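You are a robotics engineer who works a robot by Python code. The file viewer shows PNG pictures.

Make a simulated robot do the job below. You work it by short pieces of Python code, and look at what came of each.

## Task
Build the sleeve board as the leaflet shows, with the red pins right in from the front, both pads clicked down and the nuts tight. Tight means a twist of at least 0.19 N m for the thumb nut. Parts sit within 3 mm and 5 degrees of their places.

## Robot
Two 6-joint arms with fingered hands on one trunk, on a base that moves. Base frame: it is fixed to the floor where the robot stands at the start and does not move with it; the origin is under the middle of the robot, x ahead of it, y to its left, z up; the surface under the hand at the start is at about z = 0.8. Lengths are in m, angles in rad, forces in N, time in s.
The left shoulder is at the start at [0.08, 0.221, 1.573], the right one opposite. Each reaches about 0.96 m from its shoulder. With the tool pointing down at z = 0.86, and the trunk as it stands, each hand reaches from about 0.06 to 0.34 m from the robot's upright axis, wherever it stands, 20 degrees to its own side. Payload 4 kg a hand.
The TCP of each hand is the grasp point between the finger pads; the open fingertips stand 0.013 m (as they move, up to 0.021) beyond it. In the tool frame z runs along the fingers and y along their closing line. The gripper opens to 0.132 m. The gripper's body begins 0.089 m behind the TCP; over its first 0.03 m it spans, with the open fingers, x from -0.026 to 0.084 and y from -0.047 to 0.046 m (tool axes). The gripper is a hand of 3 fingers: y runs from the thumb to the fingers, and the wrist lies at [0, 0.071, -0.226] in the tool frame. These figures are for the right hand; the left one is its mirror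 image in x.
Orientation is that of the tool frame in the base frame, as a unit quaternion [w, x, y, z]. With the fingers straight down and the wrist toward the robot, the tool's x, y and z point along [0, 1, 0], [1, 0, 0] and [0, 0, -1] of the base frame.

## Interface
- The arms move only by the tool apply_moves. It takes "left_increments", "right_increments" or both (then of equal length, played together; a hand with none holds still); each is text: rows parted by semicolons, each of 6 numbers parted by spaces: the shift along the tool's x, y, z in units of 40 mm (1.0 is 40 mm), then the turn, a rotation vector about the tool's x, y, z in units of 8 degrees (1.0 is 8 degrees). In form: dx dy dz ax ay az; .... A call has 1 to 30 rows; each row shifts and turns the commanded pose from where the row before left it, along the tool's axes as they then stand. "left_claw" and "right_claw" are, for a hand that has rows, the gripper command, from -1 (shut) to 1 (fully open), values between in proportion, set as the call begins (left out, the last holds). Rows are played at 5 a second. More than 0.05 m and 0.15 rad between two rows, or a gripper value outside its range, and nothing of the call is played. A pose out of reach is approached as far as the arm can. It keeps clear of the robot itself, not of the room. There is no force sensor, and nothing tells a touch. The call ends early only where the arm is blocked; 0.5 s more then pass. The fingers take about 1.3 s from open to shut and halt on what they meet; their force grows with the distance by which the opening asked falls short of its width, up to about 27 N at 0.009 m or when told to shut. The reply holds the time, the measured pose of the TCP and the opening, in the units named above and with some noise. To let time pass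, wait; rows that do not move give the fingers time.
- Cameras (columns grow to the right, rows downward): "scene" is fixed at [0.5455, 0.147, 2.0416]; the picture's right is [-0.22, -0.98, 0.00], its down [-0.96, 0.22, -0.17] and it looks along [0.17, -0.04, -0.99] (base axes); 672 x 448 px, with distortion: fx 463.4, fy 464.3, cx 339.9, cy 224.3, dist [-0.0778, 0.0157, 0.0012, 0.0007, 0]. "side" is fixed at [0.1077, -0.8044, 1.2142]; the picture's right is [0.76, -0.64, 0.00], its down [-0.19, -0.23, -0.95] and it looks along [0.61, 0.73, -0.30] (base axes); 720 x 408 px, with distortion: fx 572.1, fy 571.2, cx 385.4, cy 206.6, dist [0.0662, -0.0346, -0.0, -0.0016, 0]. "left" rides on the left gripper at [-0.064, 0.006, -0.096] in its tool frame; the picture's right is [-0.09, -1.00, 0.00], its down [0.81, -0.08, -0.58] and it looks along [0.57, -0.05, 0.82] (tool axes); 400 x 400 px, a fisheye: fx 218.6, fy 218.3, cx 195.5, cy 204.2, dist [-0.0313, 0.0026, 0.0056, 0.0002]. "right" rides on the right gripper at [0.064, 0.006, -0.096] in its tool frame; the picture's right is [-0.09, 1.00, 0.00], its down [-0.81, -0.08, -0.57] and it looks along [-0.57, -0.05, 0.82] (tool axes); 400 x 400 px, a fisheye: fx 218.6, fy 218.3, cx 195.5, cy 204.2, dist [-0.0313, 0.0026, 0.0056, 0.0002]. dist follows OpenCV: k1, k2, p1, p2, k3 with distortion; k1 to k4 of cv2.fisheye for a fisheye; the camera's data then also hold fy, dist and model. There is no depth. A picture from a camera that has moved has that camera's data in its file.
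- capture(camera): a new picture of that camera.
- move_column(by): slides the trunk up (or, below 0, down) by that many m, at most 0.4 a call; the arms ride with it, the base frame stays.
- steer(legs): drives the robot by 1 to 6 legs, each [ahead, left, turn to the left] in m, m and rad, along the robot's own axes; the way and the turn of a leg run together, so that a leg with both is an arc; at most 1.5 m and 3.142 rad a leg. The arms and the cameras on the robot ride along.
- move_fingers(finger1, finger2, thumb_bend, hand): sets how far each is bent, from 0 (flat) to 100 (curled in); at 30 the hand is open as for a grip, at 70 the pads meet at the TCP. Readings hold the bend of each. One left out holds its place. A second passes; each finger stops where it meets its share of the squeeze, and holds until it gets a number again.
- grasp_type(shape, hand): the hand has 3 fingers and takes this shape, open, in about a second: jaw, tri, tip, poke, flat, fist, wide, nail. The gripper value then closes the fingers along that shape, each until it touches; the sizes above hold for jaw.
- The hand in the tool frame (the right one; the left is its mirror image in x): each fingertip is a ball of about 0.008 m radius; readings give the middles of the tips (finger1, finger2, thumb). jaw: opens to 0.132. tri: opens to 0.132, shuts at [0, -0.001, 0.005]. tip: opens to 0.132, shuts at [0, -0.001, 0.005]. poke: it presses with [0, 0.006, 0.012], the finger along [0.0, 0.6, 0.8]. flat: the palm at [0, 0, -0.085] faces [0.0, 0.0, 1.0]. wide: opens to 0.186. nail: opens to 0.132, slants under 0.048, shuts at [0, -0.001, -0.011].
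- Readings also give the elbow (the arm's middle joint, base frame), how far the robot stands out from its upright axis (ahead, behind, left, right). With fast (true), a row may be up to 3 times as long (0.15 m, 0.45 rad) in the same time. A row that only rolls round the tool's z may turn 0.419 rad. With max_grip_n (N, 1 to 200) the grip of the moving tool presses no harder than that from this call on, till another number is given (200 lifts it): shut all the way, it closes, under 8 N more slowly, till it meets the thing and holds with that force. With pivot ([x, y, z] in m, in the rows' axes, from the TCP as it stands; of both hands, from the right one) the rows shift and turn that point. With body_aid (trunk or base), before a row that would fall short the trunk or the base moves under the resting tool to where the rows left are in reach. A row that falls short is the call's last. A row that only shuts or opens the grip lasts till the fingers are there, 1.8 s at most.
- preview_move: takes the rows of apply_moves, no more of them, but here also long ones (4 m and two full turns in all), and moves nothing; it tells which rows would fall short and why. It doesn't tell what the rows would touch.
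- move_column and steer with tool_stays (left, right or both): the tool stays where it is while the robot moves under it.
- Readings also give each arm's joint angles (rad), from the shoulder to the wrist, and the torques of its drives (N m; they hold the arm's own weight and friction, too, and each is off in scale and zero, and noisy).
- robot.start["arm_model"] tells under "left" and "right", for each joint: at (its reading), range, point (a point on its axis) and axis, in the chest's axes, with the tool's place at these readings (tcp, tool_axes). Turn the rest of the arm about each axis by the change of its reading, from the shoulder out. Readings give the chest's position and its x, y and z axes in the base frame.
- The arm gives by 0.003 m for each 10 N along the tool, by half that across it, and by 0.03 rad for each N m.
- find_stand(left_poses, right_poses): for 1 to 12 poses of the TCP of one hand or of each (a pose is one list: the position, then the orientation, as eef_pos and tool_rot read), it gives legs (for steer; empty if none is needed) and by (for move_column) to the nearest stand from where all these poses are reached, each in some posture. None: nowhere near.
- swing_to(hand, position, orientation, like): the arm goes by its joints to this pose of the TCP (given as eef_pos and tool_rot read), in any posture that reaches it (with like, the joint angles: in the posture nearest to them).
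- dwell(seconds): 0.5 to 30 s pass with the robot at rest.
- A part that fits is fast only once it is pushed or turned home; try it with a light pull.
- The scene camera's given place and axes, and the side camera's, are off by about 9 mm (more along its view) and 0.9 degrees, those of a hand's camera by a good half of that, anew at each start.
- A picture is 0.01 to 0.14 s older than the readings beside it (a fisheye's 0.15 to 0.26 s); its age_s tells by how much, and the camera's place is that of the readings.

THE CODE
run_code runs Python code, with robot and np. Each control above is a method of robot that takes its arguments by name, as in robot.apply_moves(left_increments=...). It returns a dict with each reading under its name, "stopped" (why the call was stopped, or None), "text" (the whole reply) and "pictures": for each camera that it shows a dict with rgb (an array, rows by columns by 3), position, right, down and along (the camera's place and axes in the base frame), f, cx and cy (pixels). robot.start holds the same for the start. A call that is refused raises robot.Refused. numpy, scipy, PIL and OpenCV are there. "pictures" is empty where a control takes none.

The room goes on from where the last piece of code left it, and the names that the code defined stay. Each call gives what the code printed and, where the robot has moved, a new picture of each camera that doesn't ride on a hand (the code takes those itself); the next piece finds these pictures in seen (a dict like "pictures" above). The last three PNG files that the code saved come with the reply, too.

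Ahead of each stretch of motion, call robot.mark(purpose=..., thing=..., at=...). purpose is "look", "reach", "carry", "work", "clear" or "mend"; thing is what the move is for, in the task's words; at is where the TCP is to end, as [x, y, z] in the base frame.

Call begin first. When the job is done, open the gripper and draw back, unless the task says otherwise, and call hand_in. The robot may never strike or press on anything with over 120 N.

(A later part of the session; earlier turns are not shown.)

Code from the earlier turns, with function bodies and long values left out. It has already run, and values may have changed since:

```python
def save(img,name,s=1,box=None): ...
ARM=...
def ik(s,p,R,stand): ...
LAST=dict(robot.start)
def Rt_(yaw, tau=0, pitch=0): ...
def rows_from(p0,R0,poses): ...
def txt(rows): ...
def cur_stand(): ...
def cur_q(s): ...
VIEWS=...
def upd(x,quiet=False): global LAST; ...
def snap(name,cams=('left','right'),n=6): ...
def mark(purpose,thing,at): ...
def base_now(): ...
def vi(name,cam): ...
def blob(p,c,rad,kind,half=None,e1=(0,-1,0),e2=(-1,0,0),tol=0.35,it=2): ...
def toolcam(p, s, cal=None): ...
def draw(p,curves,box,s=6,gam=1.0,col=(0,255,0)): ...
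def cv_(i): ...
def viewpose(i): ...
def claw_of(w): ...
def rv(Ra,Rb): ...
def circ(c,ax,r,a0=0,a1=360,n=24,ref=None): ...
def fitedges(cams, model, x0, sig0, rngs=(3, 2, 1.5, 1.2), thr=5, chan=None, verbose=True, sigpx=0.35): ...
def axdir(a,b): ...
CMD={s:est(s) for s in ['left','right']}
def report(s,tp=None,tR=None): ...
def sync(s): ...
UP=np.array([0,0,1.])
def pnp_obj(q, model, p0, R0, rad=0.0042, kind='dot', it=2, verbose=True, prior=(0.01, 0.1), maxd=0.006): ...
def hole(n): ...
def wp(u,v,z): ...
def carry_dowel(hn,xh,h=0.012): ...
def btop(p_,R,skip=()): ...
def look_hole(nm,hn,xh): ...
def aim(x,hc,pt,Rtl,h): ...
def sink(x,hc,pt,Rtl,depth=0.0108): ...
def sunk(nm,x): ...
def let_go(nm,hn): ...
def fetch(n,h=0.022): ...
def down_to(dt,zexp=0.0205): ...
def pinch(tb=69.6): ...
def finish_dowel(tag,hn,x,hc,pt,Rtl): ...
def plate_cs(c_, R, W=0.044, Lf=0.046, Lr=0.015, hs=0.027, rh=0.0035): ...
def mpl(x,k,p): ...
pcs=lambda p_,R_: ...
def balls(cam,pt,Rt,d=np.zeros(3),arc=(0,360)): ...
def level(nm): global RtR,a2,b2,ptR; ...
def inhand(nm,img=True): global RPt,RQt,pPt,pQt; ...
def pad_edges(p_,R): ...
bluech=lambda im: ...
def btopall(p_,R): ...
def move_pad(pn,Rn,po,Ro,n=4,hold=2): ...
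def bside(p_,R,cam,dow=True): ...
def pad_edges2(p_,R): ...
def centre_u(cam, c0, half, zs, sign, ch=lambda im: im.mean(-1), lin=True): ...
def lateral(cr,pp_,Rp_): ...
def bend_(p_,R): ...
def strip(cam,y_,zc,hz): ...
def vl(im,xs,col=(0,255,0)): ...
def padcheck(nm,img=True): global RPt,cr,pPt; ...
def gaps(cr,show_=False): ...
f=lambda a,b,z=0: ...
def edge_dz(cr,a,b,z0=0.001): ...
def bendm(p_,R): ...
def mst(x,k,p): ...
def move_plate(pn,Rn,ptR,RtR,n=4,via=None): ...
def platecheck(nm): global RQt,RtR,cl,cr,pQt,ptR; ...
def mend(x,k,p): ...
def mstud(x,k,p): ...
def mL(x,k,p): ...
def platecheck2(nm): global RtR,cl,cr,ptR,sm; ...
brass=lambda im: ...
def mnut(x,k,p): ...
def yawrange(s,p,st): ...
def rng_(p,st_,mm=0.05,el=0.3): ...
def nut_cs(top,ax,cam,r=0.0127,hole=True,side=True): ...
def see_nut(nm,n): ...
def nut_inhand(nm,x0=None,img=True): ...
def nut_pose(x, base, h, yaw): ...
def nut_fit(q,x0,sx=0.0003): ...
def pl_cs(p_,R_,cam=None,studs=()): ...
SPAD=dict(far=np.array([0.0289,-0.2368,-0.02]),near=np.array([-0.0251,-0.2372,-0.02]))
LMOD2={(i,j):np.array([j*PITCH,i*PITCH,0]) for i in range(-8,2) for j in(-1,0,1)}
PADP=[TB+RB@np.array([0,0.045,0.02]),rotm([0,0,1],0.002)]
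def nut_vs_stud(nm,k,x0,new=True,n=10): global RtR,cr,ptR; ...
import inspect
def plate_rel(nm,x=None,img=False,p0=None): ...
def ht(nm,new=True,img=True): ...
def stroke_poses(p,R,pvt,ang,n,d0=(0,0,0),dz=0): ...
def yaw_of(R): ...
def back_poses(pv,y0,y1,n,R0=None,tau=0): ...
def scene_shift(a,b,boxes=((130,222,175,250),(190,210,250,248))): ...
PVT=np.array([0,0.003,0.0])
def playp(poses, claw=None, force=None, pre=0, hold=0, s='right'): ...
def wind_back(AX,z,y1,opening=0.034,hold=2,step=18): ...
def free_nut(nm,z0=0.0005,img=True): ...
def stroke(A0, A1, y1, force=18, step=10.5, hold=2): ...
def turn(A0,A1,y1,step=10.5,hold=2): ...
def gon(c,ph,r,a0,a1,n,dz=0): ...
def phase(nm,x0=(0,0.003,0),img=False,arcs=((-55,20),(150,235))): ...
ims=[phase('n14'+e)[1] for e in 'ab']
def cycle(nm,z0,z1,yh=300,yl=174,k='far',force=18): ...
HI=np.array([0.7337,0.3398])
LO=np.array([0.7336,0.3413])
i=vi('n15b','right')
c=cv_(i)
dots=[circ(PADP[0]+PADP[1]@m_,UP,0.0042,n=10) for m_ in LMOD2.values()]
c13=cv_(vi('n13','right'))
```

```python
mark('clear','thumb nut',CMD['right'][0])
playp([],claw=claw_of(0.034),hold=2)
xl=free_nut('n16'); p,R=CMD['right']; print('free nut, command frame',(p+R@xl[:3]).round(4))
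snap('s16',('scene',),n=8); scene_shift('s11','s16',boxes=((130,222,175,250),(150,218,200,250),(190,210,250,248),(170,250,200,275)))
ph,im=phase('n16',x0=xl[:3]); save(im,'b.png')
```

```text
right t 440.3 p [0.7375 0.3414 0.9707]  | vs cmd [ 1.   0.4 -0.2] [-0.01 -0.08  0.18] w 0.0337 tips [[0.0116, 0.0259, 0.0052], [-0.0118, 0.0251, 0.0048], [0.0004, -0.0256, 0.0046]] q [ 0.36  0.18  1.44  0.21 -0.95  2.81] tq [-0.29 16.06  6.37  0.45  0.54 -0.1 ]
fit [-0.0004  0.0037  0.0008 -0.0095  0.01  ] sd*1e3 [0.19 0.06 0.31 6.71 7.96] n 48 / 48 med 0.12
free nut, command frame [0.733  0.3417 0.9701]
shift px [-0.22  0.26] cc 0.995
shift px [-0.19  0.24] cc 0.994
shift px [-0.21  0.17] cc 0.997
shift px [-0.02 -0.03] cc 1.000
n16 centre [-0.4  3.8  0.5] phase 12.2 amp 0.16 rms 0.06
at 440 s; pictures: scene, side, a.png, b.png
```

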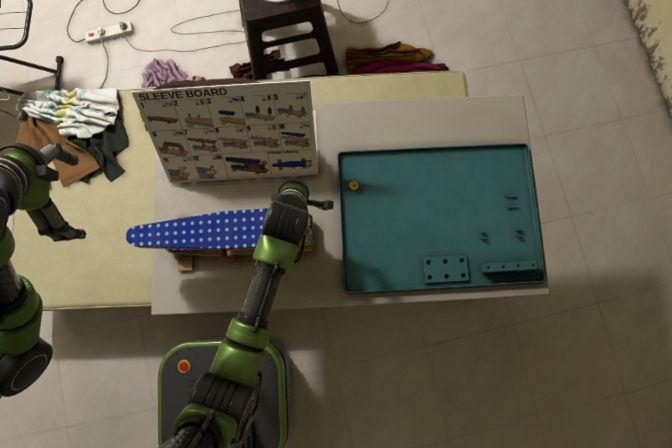

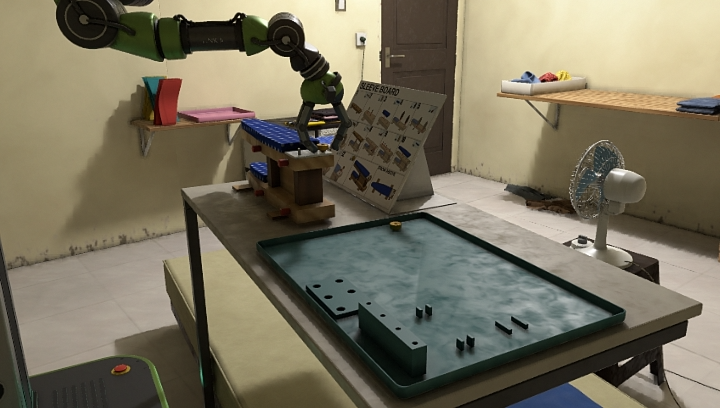

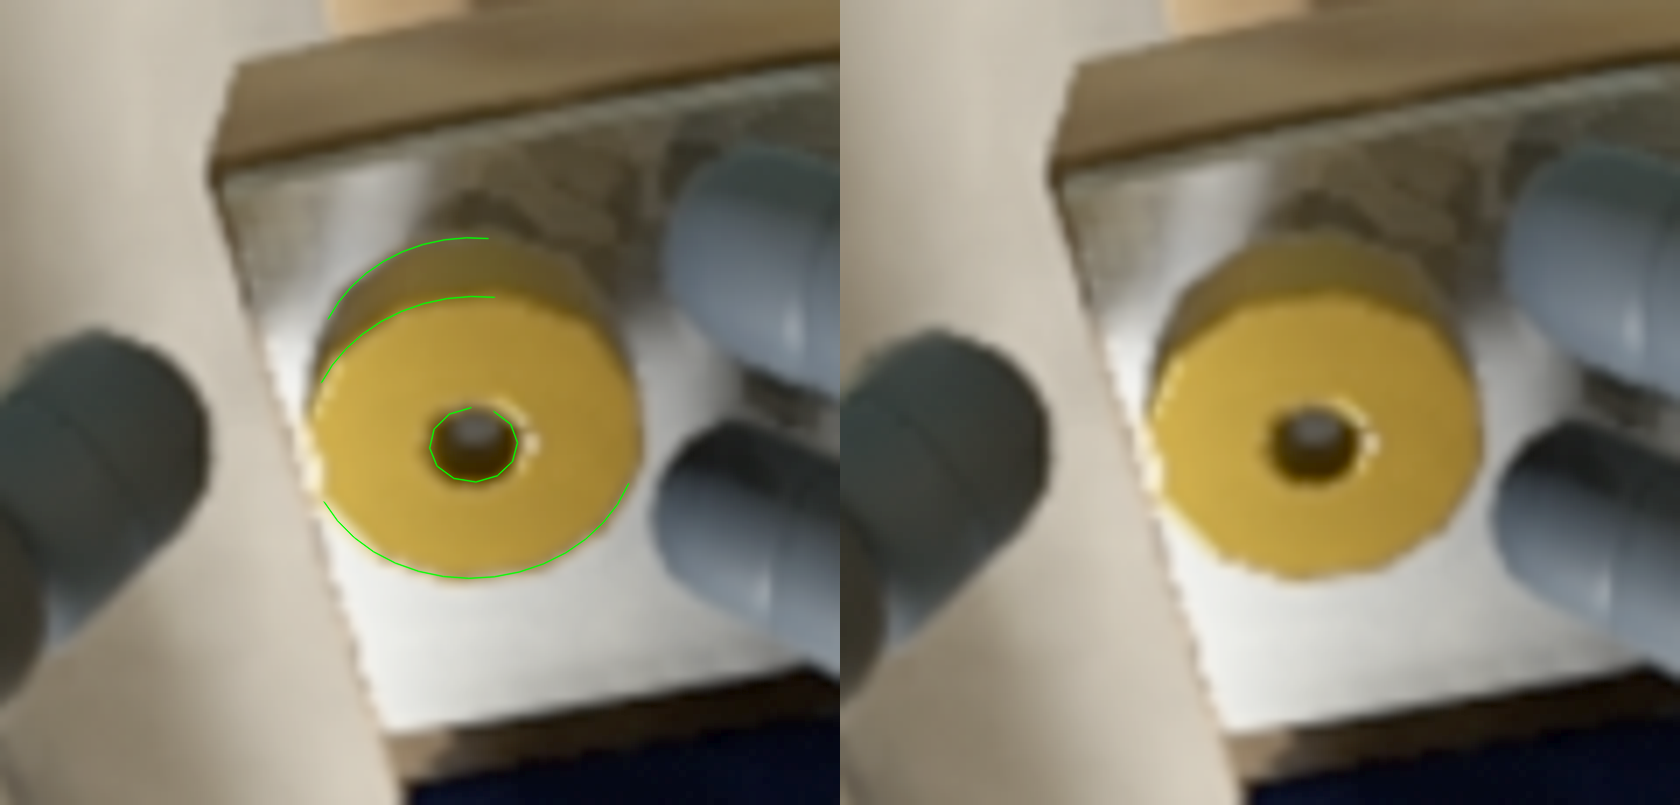

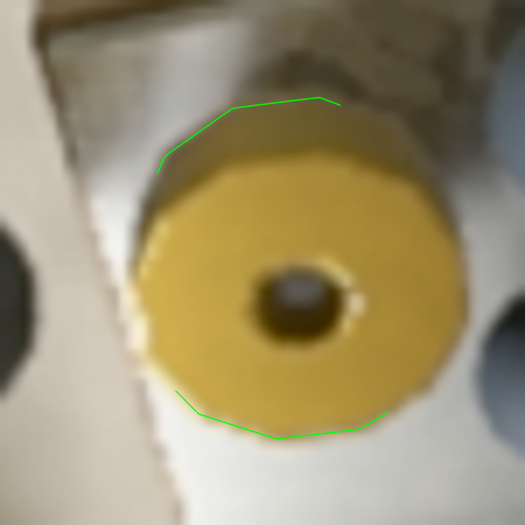

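```python
def pad_pose(c):
    best=None
    for d in [(0,0,0),(0,0,0.0015),(0,0,0.003),(0.0015,0,0.003),(0,0.001,0.0045),(0.0015,0.001,0.0045),(0,0,-0.0015)]:
        try:
            a,b=pnp_obj(c,LMOD2,PADP[0]+np.array(d),PADP[1],prior=(0.004,0.012),verbose=False,it=3)
        except Exception: continue
        n=0
        for m in LMOD2.values():
            cc=a+b@m; dd=cc-c['position']
            if abs(dd[2])/np.linalg.norm(dd)<0.3 or dd@c['along']<0.01: continue
            bb=blob(c,cc,0.0042,'dot',e1=b[:,0],e2=b[:,1],tol=0.2)
            n+=bb is not None and np.linalg.norm(bb[0]-cc)<0.001
        if best is None or n>best[0]: best=(n,a,b)
    return best
def height(nm,k='far',x0=(0,0.003,0)):
    i=vi(nm,'right'); c=cv_(i); pt,Rtl=viewpose(i); q=toolcam(VIEWS[i]['pic'],'right'); n,a,b=pad_pose(c)
    def m(x,kk,p):
        ax=np.array([0,0,-1.]) if len(x)==3 else -axdir(x[3],x[4]); d=p['position']-x[:3]; r=0.0121
        return [circ(x[:3],ax,r,-10,60,10,ref=d),circ(x[:3],ax,r,130,200,12,ref=d),circ(x[:3],ax,0.0032,0,330,12,ref=d),circ(x[:3]-ax*0.0099,ax,r,-10,60,10,ref=d)]
    x=fitedges([q],m,np.r_[x0,0,0],[0.002,0.002,0.002,0.03,0.03],thr=2,rngs=(3,2,1.5,1.2),chan=brass,verbose=False)
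    o=b.T@(pt+Rtl@x[:3]-a)-SPAD[k]
    # remove the depth error along the line of sight, by putting the nut on the stud's axis
    v=b.T@(pt+Rtl@x[:3]-c['position']); v/=np.linalg.norm(v); t=-(o[:2]-REF)@v[:2]/(v[:2]@v[:2])
    print(nm,'n',n,'top - stud foot',(o*1000).round(2),'on the axis: underside over plate %.2f'%((o[2]+t*v[2])*1000-18))
REF=np.array([0,0.0004])
for n_ in('n11','n13','n14b','n15b','n16'): height(n_)
```

```text
n11 n 25 top - stud foot [ 0.13  1.25 19.22] on the axis: underside over plate 2.54
n13 n 25 top - stud foot [ 0.08  1.07 19.1 ] on the axis: underside over plate 2.12
n14b n 23 top - stud foot [ 0.11  1.05 18.76] on the axis: underside over plate 1.77
n15b n 24 top - stud foot [-0.53 -6.36 25.67] on the axis: underside over plate -2.57
n16 n 24 top - stud foot [ 0.21  1.39 17.9 ] on the axis: underside over plate 1.47
at 440 s; pictures: none, as the robot has not moved
```

```python
def circle_margin(A,stand,y_lo=174,y_hi=500,step=6):
    q=None; out=[]
    for y in np.arange(y_lo,y_hi,step):
        Rq=Rt_(y); so=ik('right',np.array(A)-Rq@PVT,Rq,stand)
        if not so: out.append((y,None)); continue
        ref=np.array(cur_q('right')) if q is None else q; best=None
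        for x in so:
            x=x.copy()
            for j in (3,5): x[j]=ref[j]+(x[j]-ref[j]+np.pi)%(2*np.pi)-np.pi
            if best is None or np.abs(x-ref).sum()<np.abs(best-ref).sum(): best=x
        q=best; out.append((y,q))
    return out
for A,nm in(((0.733,0.341,0.970),'far'),((0.679,0.340,0.971),'near')):
  for u,v in((0.169,0.731),(0.169,0.76),(0.169,0.78),(0.169,0.80),(0.169,0.83),(0.169,0.86),(0.169,0.88),(0.14,0.731),(0.12,0.731),(0.10,0.731),(0.08,0.731)):
    o=circle_margin(A,[u,v,0,1.581]); Q=np.array([q for y,q in o if q is not None]); bad=[y for y,q in o if q is None]
    print(nm,u,v,'unreach',bad[:1],bad[-1:],'elbow min %.2f'%Q[:,2].min(),'j6 min %.2f'%Q[:,4].min(),'j7 %.2f..%.2f'%(Q[:,5].max(),Q[:,5].min()))
```

```text
far 0.169 0.731 unreach [] [] elbow min 0.68 j6 min -2.04 j7 2.82..-2.58
far 0.169 0.76 unreach [] [] elbow min 0.56 j6 min -1.99 j7 2.74..-2.65
far 0.169 0.78 unreach [] [] elbow min 0.43 j6 min -1.93 j7 2.69..-2.69
far 0.169 0.8 unreach [np.int64(318)] [np.int64(348)] elbow min 0.24 j6 min -1.85 j7 2.64..-2.74
far 0.169 0.83 unreach [np.int64(288)] [np.int64(372)] elbow min 0.35 j6 min -1.74 j7 2.57..-2.80
far 0.169 0.86 unreach [np.int64(270)] [np.int64(390)] elbow min 0.39 j6 min -1.61 j7 2.51..-2.86
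far 0.169 0.88 unreach [np.int64(258)] [np.int64(396)] elbow min 0.40 j6 min -1.52 j7 2.46..-2.90
far 0.14 0.731 unreach [np.int64(324)] [np.int64(360)] elbow min 0.29 j6 min -1.85 j7 2.83..-2.55
far 0.12 0.731 unreach [np.int64(294)] [np.int64(390)] elbow min 0.32 j6 min -1.68 j7 2.85..-2.53
far 0.1 0.731 unreach [np.int64(276)] [np.int64(414)] elbow min 0.34 j6 min -1.52 j7 2.85..-2.50
far 0.08 0.731 unreach [np.int64(258)] [np.int64(432)] elbow min 0.40 j6 min -1.35 j7 2.86..-2.47
near 0.169 0.731 unreach [] [] elbow min 1.04 j6 min -2.19 j7 2.77..-2.64
near 0.169 0.76 unreach [] [] elbow min 0.98 j6 min -2.17 j7 2.69..-2.72
near 0.169 0.78 unreach [] [] elbow min 0.92 j6 min -2.15 j7 2.64..-2.77
near 0.169 0.8 unreach [] [] elbow min 0.86 j6 min -2.12 j7 2.59..-2.81
near 0.169 0.83 unreach [] [] elbow min 0.74 j6 min -2.07 j7 2.52..-2.88
near 0.169 0.86 unreach [] [] elbow min 0.56 j6 min -1.99 j7 2.46..-2.95
near 0.169 0.88 unreach [] [] elbow min 0.33 j6 min -1.90 j7 2.42..-2.99
near 0.14 0.731 unreach [] [] elbow min 0.87 j6 min -2.13 j7 2.79..-2.61
near 0.12 0.731 unreach [] [] elbow min 0.72 j6 min -2.06 j7 2.81..-2.59
near 0.1 0.731 unreach [] [] elbow min 0.50 j6 min -1.96 j7 2.82..-2.57
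near 0.08 0.731 unreach [np.int64(312)] [np.int64(372)] elbow min 0.34 j6 min -1.80 j7 2.84..-2.55
at 440 s; pictures: none, as the robot has not moved
```

```python
print(ARM['right']['rng'].round(3), base_now(), cur_stand())
for u in (0.16,0.155,0.15,0.145):
    o=circle_margin((0.733,0.341,0.970),[u,0.731,0,1.581],174,516); Q=np.array([q for y,q in o if q is not None]); bad=[y for y,q in o if q is None]
    print(u,'unreach',bad[:1],'elbow min %.2f'%Q[:,2].min(),'j6 min %.2f'%Q[:,4].min(),'j7 %.2f..%.2f'%(Q[:,5].max(),Q[:,5].min()),'max step',np.abs(np.diff(Q,axis=0)).max(0).round(2))
```

```text
[[-1.868  1.868]
 [-1.152  2.164]
 [ 0.035  2.566]
 [-2.862  2.862]
 [-2.007  2.007]
 [-3.002  3.002]] [ 0.1632  0.7305 -0.0005] [np.float64(0.1689281501691276), np.float64(0.7287047276369467), np.float64(-0.0004670748005670411), np.float64(1.5798)]
0.16 unreach [] elbow min 0.58 j6 min -2.00 j7 2.82..-2.86 max step [0.01 0.02 0.04 0.09 0.06 0.15]
0.155 unreach [] elbow min 0.51 j6 min -1.97 j7 2.82..-2.85 max step [0.01 0.03 0.04 0.09 0.06 0.15]
0.15 unreach [] elbow min 0.43 j6 min -1.93 j7 2.83..-2.85 max step [0.01 0.03 0.05 0.09 0.06 0.15]
0.145 unreach [] elbow min 0.25 j6 min -1.88 j7 2.83..-2.84 max step [0.01 0.03 0.05 0.09 0.06 0.15]
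at 440 s; pictures: none, as the robot has not moved
```

```python
mark('reach','thumb nut',CMD['right'][0])
x=upd(robot.steer(legs=[[-0.016,0,0]],tool_stays='right')); print(x['stopped'])
sync('left'); sync('right'); print(cur_stand()); report('right')
p,R=CMD['right']; y0=yaw_of(R); a=p+R@PVT; print(y0,a,rv(R,Rt_(y0)))
for y1 in (490,500,506,512):
    PP=[(a-Rt_(y)@PVT,Rt_(y)) for y in np.linspace(y0,y1,30)[1:]]
    print(y1,robot.preview_move(right_increments=txt(rows_from(p,R,PP)))['text'][:300].split('\n')[0])
xl=free_nut('n17'); print('free nut, command frame',(p+R@xl[:3]).round(4))
```

```text
None
sync left [-15.9   0.3  -0.2] [ 0.14 -0.12 -0.11]
sync right [ 1.3 -0.5 -0.3] [-0.07 -0.13  0.21]
[np.float64(0.1537452268027127), np.float64(0.7295815617430188), np.float64(-0.0034670748005670438), np.float64(1.5808)]
right t 441.6 p [0.7386 0.3408 0.9697]  | vs cmd [ 0.7  0.3 -0.9] [0.05 0.2  0.06] w 0.0345 tips [[0.0121, 0.0252, 0.0047], [-0.0118, 0.0251, 0.0048], [0.0004, -0.0256, 0.0046]] q [ 0.35  0.23  1.38  0.2  -0.93  2.82] tq [ 0.02 15.89  6.46  0.56  0.52 -0.12]
174.20720369492813 [0.7349 0.3408 0.9706] [-0.0648 -0.1257 -0.0001]
490 every row is in reach
500 every row is in reach
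506 every row is in reach
512 every row is in reach
fit [-0.0016  0.0026  0.0007 -0.0107  0.0101] sd*1e3 [0.2  0.06 0.32 6.72 8.16] n 47 / 48 med 0.14
free nut, command frame [0.7355 0.3423 0.9699]
at 442 s; pictures: scene, side, a.png
```

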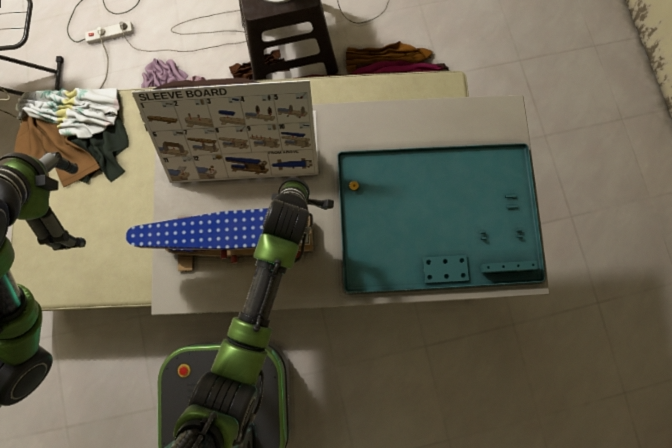

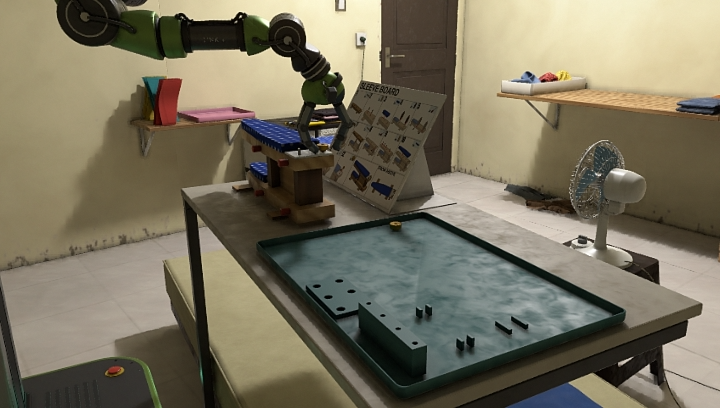

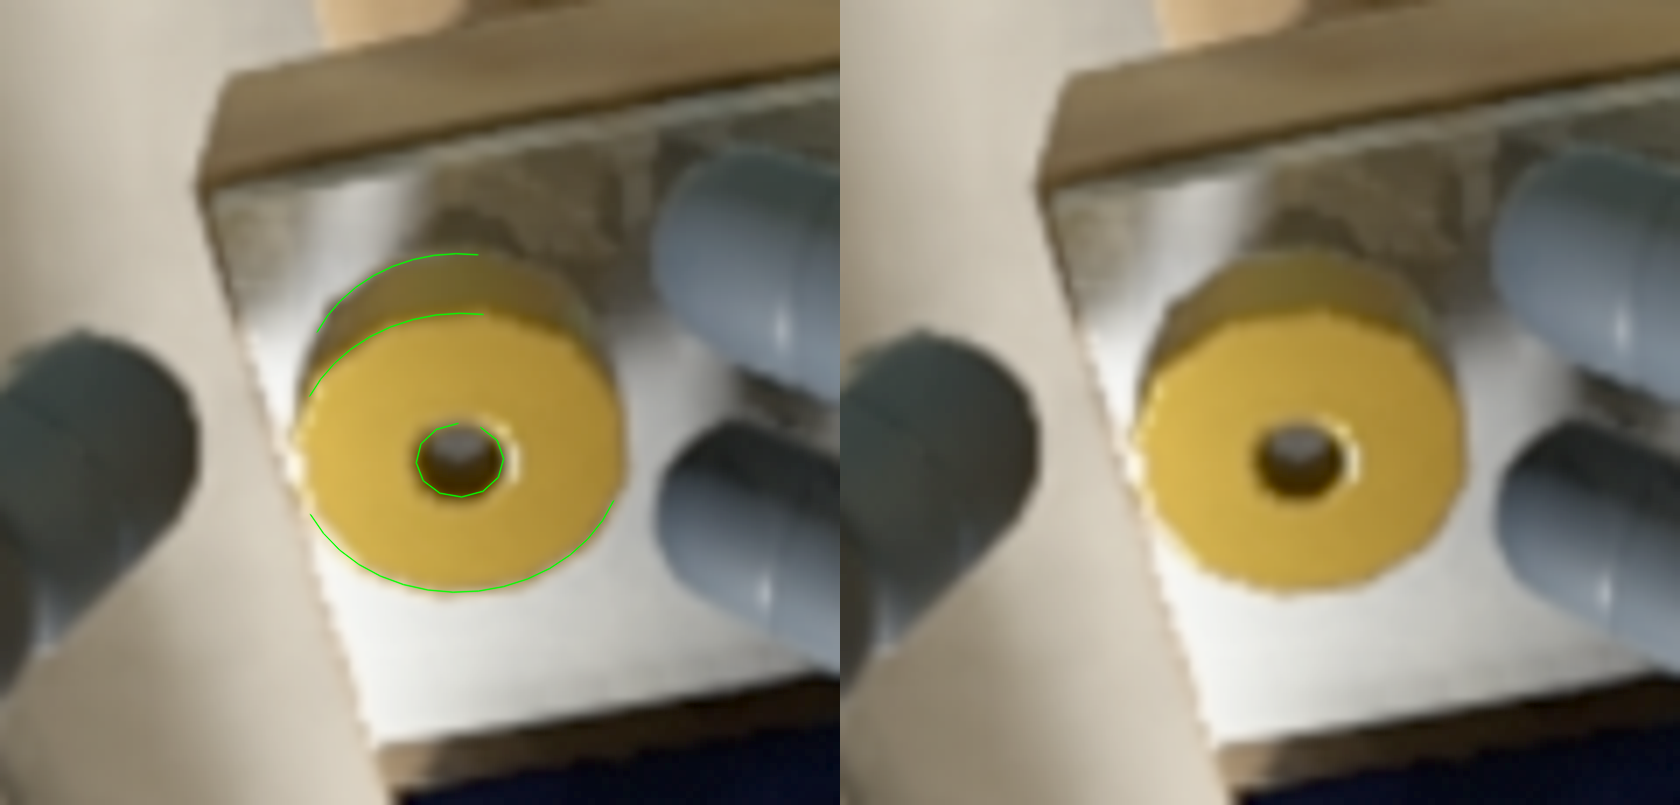

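```python
AXP={174:p+R@xl[:3]}
def wind(a,y0,y1,claw=None,pre=0,hold=2,step=18):
    p,R=CMD['right']; n=int(np.ceil(abs(y1-y0)/step)); PP=[]
    if np.linalg.norm(p+R@PVT-a)>1e-6 or np.linalg.norm(rv(R,Rt_(y0)))>1e-4:
        y0=y0+4; PP=[(a,Rt_(y0))]
    PP+=[(a,Rt_(y0+(y1-y0)*j/n)) for j in range(1,n+1)]
    return playp(PP,claw=claw,pre=pre,hold=hold)
def free_at(nm,y,z0=0.0005):
    x=free_nut(nm,z0); p,R=CMD['right']; AXP[y]=p+R@x[:3]; print('yaw',y,'free nut, command frame',AXP[y].round(4)); return x
a=np.array([0.7358,0.3413,0.9708])
mark('reach','thumb nut',a-Rt_(506)@PVT)
wind(a,174,340); free_at('n18',340); im1=phase('n18')[1]
wind(a,340,506); free_at('n19',506); im2=phase('n19')[1]
save(np.hstack([im1,im2]),'b.png')
```

```text
right t 444.7 p [0.7329 0.3417 0.9715]  | vs cmd [-0.1 -0.7  0.7] [ 0.15  0.39 -0.22] w 0.0345 tips [[0.0121, 0.0252, 0.0047], [-0.0118, 0.0251, 0.0048], [0.0004, -0.0256, 0.0046]] q [ 0.32  0.75  0.53  0.02 -1.98  0.03] tq [-0.28 23.61  4.89  0.49 -0.43  0.  ]
fit [-0.0001  0.0019 -0.0002 -0.0191  0.0084] sd*1e3 [0.2  0.06 0.32 7.63 8.33] n 47 / 48 med 0.27
yaw 340 free nut, command frame [0.7347 0.3416 0.971 ]
n18 centre [-0.4  1.9 -0.3] phase 27.3 amp 0.15 rms 0.06
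right t 448.0 p [0.7371 0.3398 0.9707]  | vs cmd [-1.2  0.2 -0.1] [-0.24  0.17 -0.09] w 0.0345 tips [[0.0121, 0.0252, 0.0047], [-0.0118, 0.0251, 0.0048], [0.0004, -0.0256, 0.0046]] q [ 0.28  0.23  1.37 -0.25 -0.94 -2.75] tq [-0.37 17.17  6.38  0.09  0.67 -0.03]
fit [-0.0012  0.0039  0.0018 -0.0086  0.0086] sd*1e3 [0.2  0.06 0.34 6.86 8.42] n 45 / 48 med 0.18
yaw 506 free nut, command frame [0.7357 0.3428 0.969 ]
n19 centre [-0.8  4.1  0.9] phase 14.0 amp 0.21 rms 0.24
at 448 s; pictures: scene, side, a.png, b.png
```

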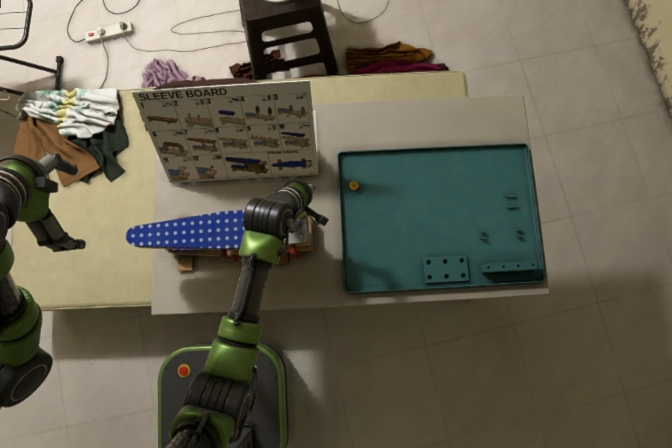

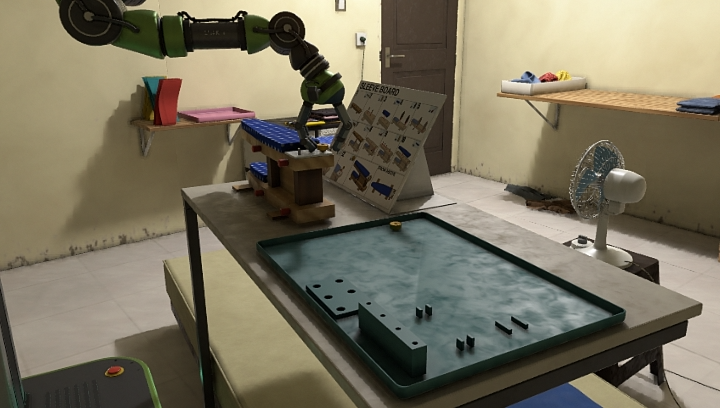

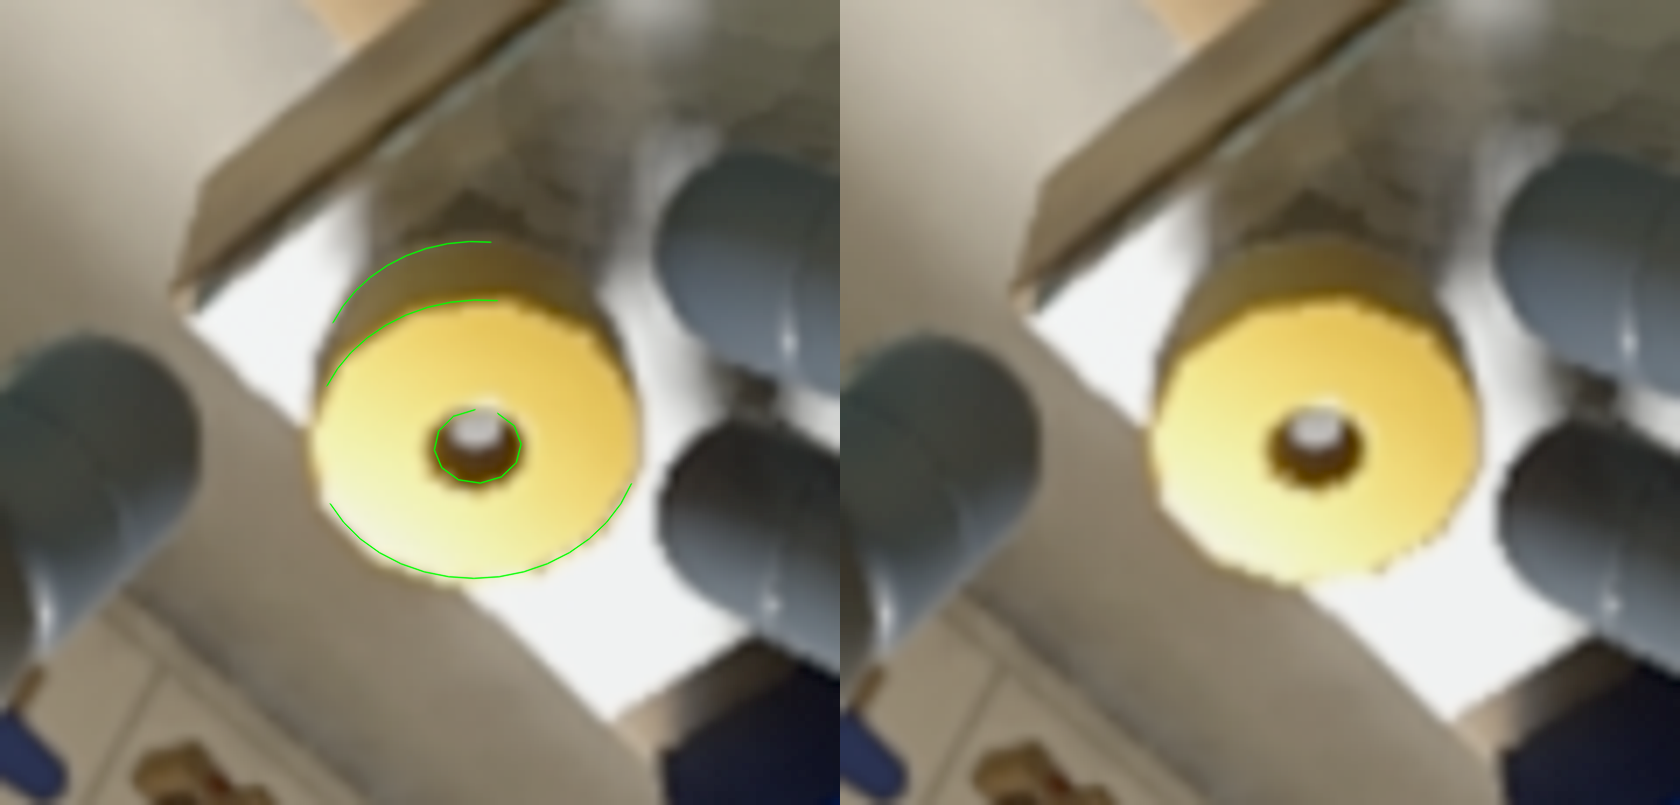

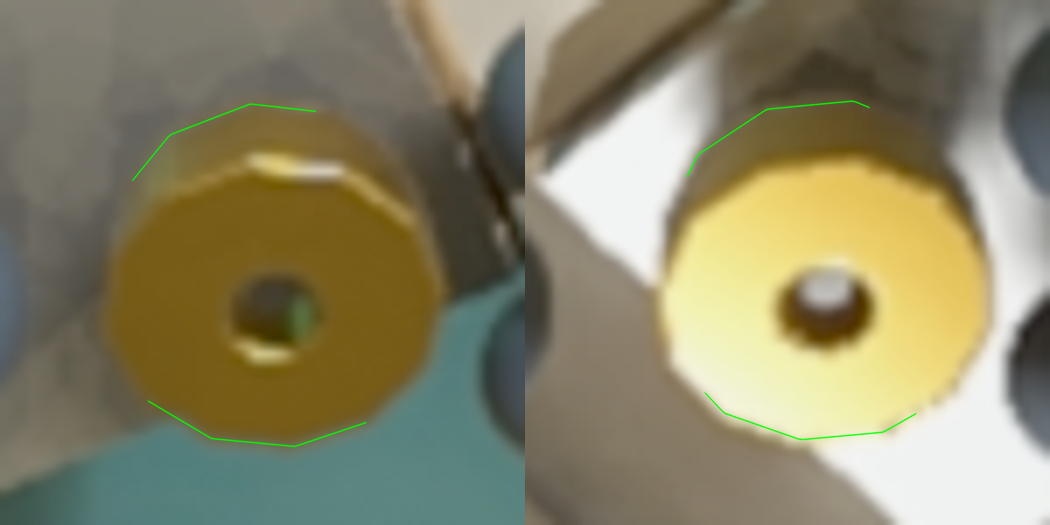

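```python
def turn2(A0,A1,y0,y1,n,hold=2):
    A0=np.array(A0,float); A1=np.array(A1,float)
    return playp([(A0+(A1-A0)*k/n,Rt_(y0+(y1-y0)*k/n)) for k in range(1,n+1)],hold=hold)
A0=np.array([0.7351,0.3417,0.9708]); A1=np.array([0.7352,0.3416,0.9698])
mark('work','thumb nut',A1-Rt_(174)@PVT)
playp([(A0,Rt_(506))],claw=claw_of(0.006),force=18,hold=2)
snap('n20a',('right',),n=6)
turn2(A0,A1,506,174,28)
snap('n20b',('right',),n=8)
save(np.hstack([phase('n20'+e)[1] for e in 'ab']),'b.png'); height('n20b')
snap('s20',('scene',),n=8); scene_shift('s11','s20',boxes=((130,222,175,250),(190,210,250,248),(170,250,200,275)))
```

```text
right t 450.1 p [0.7363 0.3395 0.9715]  | vs cmd [-1.2 -0.5  0.7] [-0.18  0.27 -0.07] w 0.0196 tips [[0.0119, 0.017, 0.0042], [-0.0119, 0.0164, 0.0038], [-0.0002, -0.015, 0.0021]] q [ 0.28  0.23  1.38 -0.25 -0.95 -2.75] tq [-0.09 17.74  7.79  0.06  0.75 -0.12]
right t 456.2 p [0.7389 0.3413 0.9705]  | vs cmd [0.7 0.  0.7] [ 0.14 -0.08 -0.1 ] w 0.0195 tips [[0.0114, 0.016, 0.0045], [-0.0116, 0.0148, 0.0046], [-0.0002, -0.015, 0.0021]] q [ 0.35  0.23  1.38  0.2  -0.93  2.83] tq [-0.64 17.75  7.97  0.59  0.96  0.04]
n20a centre [-0.9  3.7 -1. ] phase 13.9 amp 0.20 rms 0.17
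n20b centre [-1.1  3.6 -0.5] phase 16.6 amp 0.12 rms 0.06
n20b n 22 top - stud foot [ 0.17  1.13 17.21] on the axis: underside over plate 0.31
shift px [-0.28  0.64] cc 0.988
shift px [-0.56  0.1 ] cc 0.991
shift px [-0.01 -0.04] cc 0.999
at 456 s; pictures: scene, side, b.png
```

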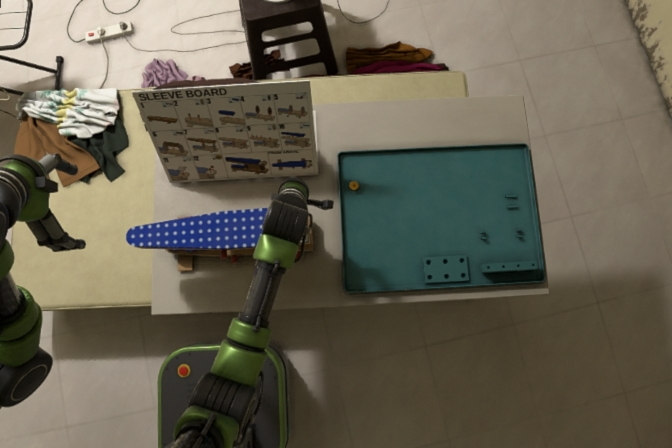

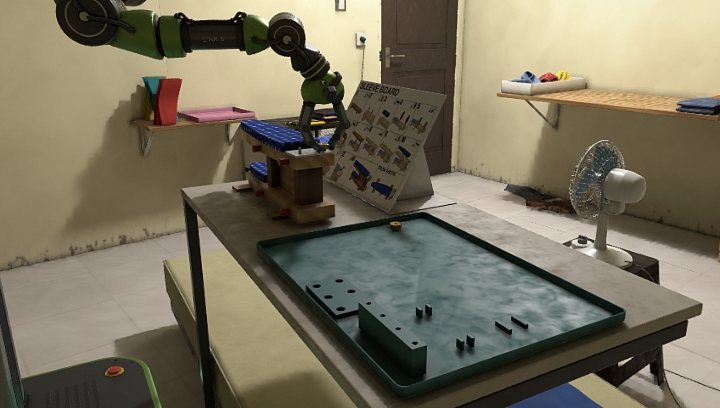

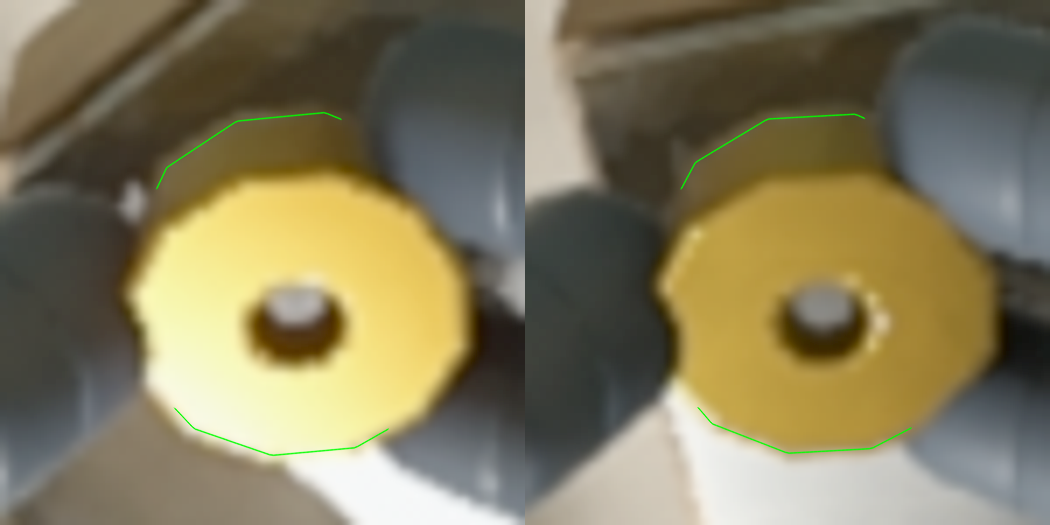

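```python
def loadread(n=8):
    T_=[];Y=[]
    for j in range(n):
        x=robot.capture(camera='right')
        if 'right_joint torques' not in x: x=LAST
        T_.append(x['right_joint torques']); Y.append(x['right_tool_rot'])
    T_=np.array(T_); print('torques',T_.mean(0).round(2),'sd',T_.std(0).round(2),'rot sd',np.std(Y,0).round(4))
loadread()
a=np.array([0.7351,0.3417,0.9700])
mark('reach','thumb nut',a-Rt_(506)@PVT)
wind(a,174,506,claw=claw_of(0.034),pre=1); free_at('n21',506); save(phase('n21')[1],'b.png')
snap('s21',('scene',),n=8); scene_shift('s11','s21',boxes=((130,222,175,250),(190,210,240,248),(170,250,200,275)))
```

```text
torques [-0.64 17.75 -1.1   7.97  0.59  0.96  0.04] sd [0. 0. 0. 0. 0. 0. 0.] rot sd [0. 0. 0. 0.]
right t 462.3 p [0.7371 0.3409 0.9719]  | vs cmd [-0.4  0.9  1.9] [ 0.12 -0.09 -0.08] w 0.0341 tips [[0.0122, 0.0245, 0.0048], [-0.0119, 0.0245, 0.0038], [0.0009, -0.0255, 0.0045]] q [ 0.28  0.23  1.38 -0.25 -0.95 -2.75] tq [-0.44 16.44  6.6   0.14  0.52 -0.04]
fit [ 0.0001  0.0036  0.0028 -0.0038  0.0093] sd*1e3 [0.19 0.06 0.33 6.96 8.38] n 46 / 48 med 0.18
yaw 506 free nut, command frame [0.7345 0.342  0.9672]
n21 centre [0.4 3.7 2. ] phase 17.4 amp 0.09 rms 0.16
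shift px [-0.18  0.16] cc 0.996
shift px [-0.19  0.11] cc 0.998
shift px [-0.01 -0.01] cc 1.000
at 462 s; pictures: scene, side, a.png, b.png
```

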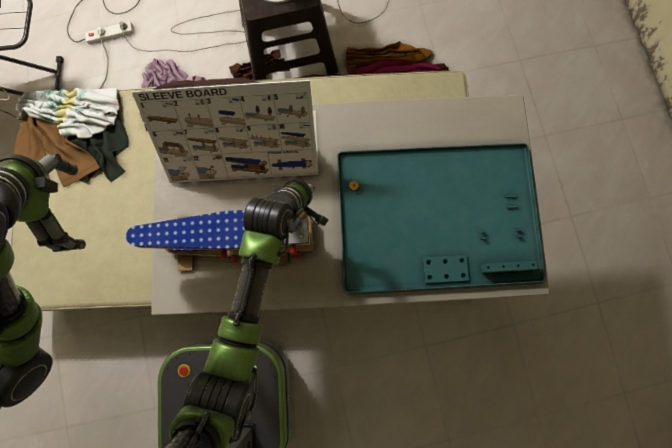

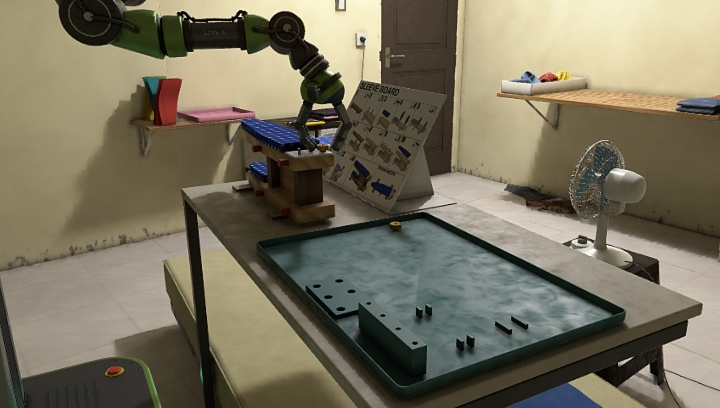

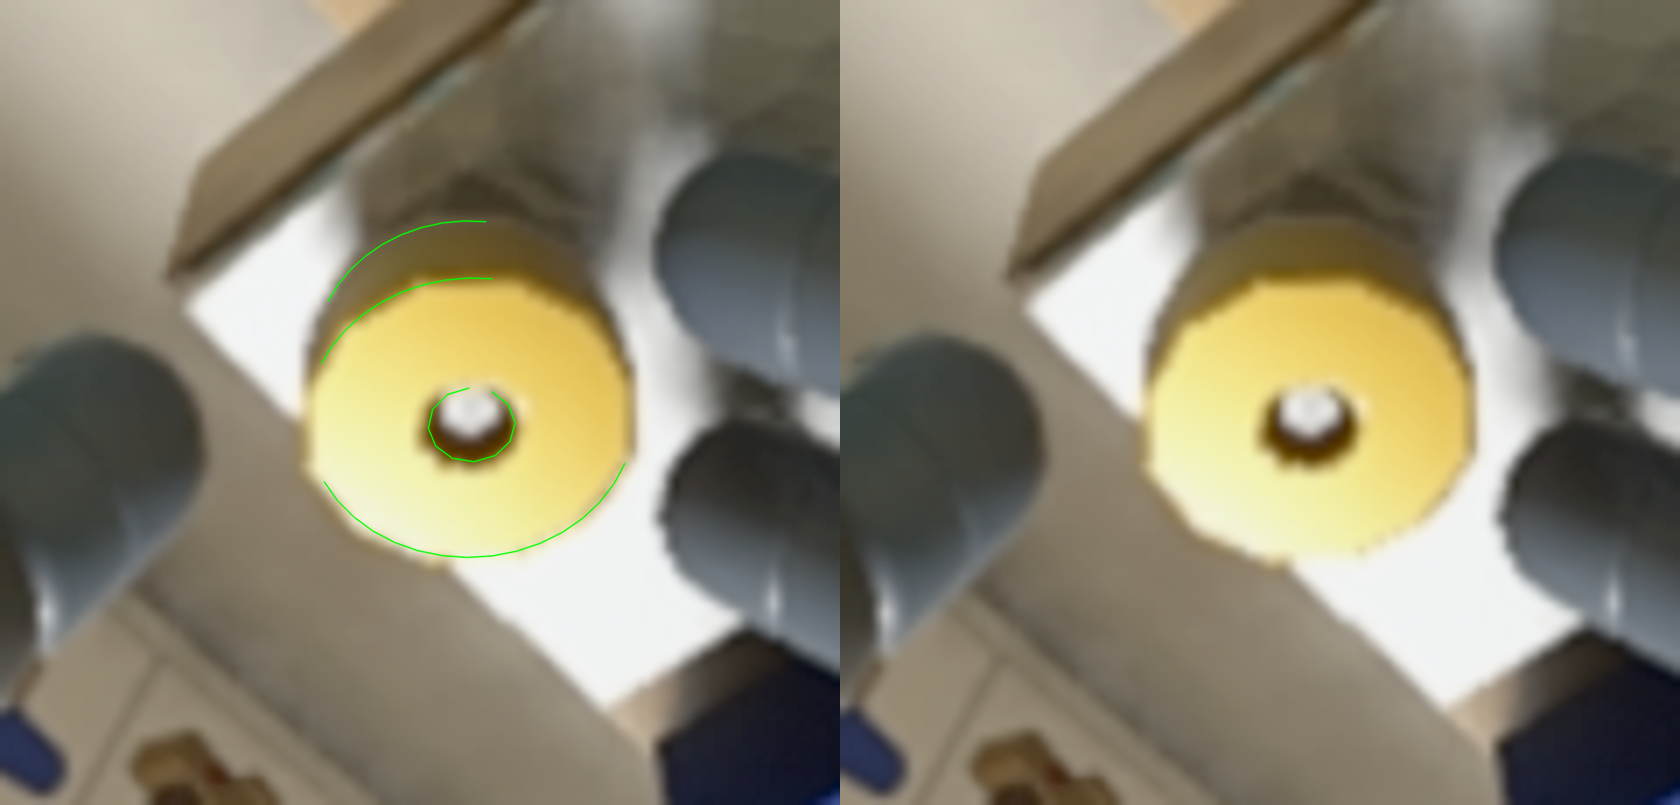

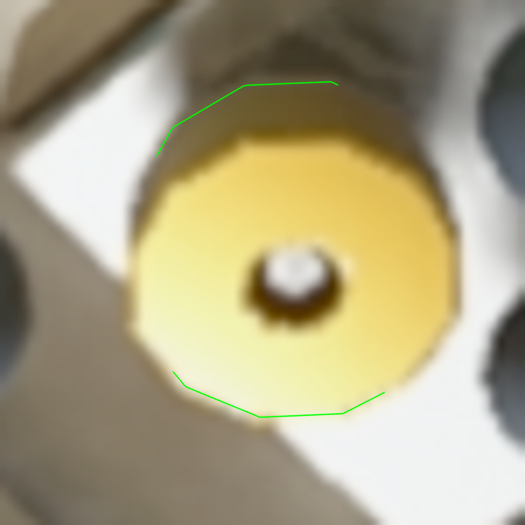

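```python
A0=np.array([0.7343,0.3413,0.9692]); A1=np.array([0.7349,0.3416,0.9684])
mark('work','thumb nut',A1-Rt_(346)@PVT)
playp([(A0,Rt_(506))],claw=claw_of(0.006),force=18,hold=2)
snap('n22a',('right',),n=6)
turn2(A0,A1,506,346,14,hold=1)
snap('n22b',('right',),n=8)
save(np.hstack([phase('n22'+e)[1] for e in 'ab']),'b.png')
snap('s22',('scene',),n=8); scene_shift('s11','s22',boxes=((130,222,175,250),(190,210,240,248),(170,250,200,275)))
```

```text
right t 463.9 p [0.7356 0.3395 0.969 ]  | vs cmd [-1.1 -0.1 -0.2] [ 0.08 -0.03 -0.18] w 0.0179 tips [[0.0124, 0.0152, 0.0045], [-0.012, 0.0147, 0.0061], [-0.0004, -0.0148, 0.0026]] q [ 0.28  0.23  1.38 -0.24 -0.94 -2.75] tq [-0.18 17.96  7.36  0.28  0.57 -0.07]
right t 467.5 p [0.7318 0.3421 0.9688]  | vs cmd [-0.2 -0.2  0.4] [ 0.    0.21 -0.38] w 0.017 tips [[0.0123, 0.015, 0.0042], [-0.012, 0.0147, 0.0061], [-0.0004, -0.0148, 0.0026]] q [ 0.31  0.75  0.53 -0.04 -1.98 -0.06] tq [-1.2  22.83  4.41  1.09 -0.26 -0.38]
n22a centre [-0.8  3.4 -0.1] phase 15.7 amp 0.11 rms 0.20
n22b centre [-0.3  3.  -1.1] phase 13.1 amp 0.11 rms 0.06
shift px [-0.39  0.01] cc 0.997
shift px [-0.43  0.02] cc 0.996
shift px [0.02 0.02] cc 1.000
at 468 s; pictures: scene, side, b.png
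```

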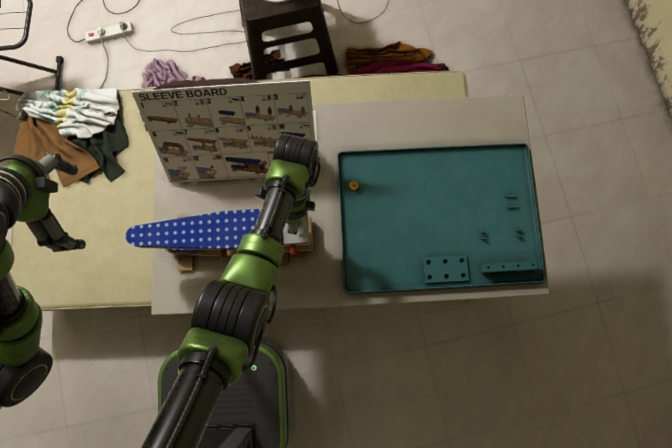

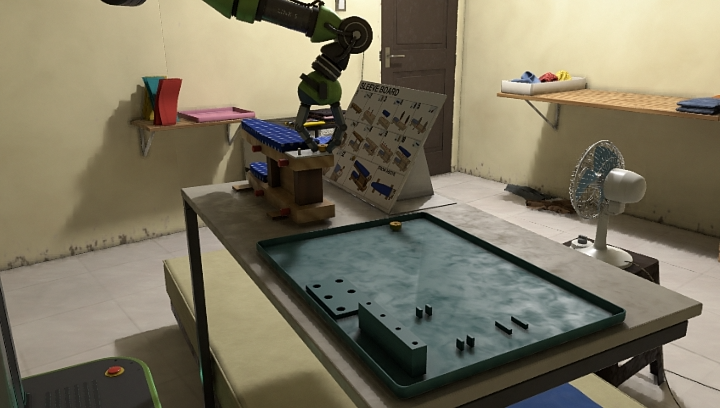

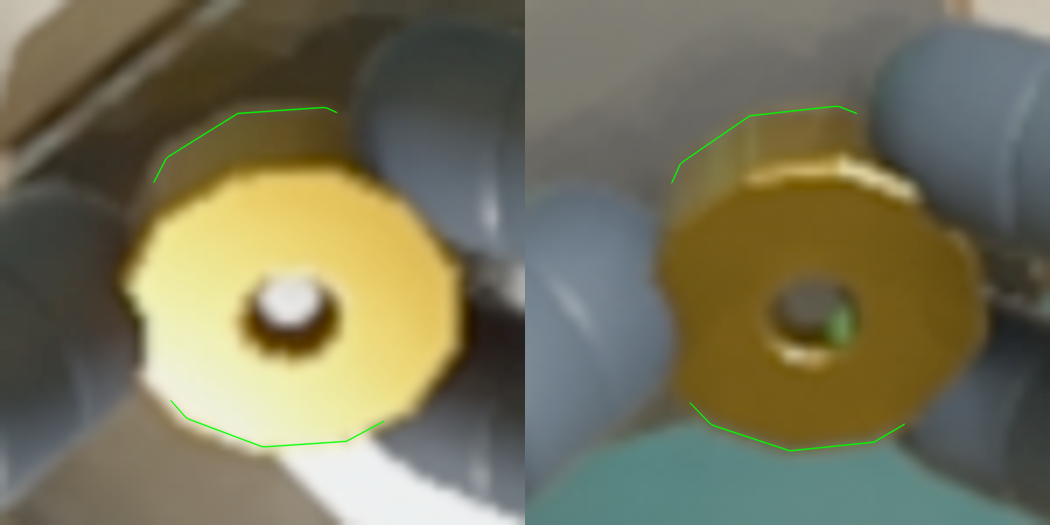

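```python
A2=np.array([0.7349,0.3414,0.9682])
mark('work','thumb nut',A2-Rt_(236)@PVT)
turn2(A1,A2,346,236,11,hold=1)
snap('n23',('right',),n=8)
save(np.hstack([phase(e)[1] for e in('n22b','n23')]),'b.png')
snap('s23',('scene',),n=8); scene_shift('s11','s23',boxes=((130,222,175,250),(190,210,240,248),(170,250,200,275)))
```

```text
right t 470.4 p [0.7359 0.344  0.9691]  | vs cmd [-0.7  0.1  0.9] [ 0.07  0.28 -0.3 ] w 0.017 tips [[0.0117, 0.0145, 0.0047], [-0.012, 0.0147, 0.0061], [-0.0004, -0.0148, 0.0026]] q [ 0.44  0.39  1.15  0.69 -1.45  1.66] tq [-0.57 19.93  6.36  1.08  0.3  -0.06]
n22b centre [-0.3  3.  -1.1] phase 13.1 amp 0.11 rms 0.06
n23 centre [-0.7  3.   0.4] phase 11.4 amp 0.14 rms 0.05
shift px [-0.39 -0.18] cc 0.995
shift px [-0.39 -0.08] cc 0.997
shift px [0.02 0.02] cc 0.999
at 470 s; pictures: scene, side, b.png
```

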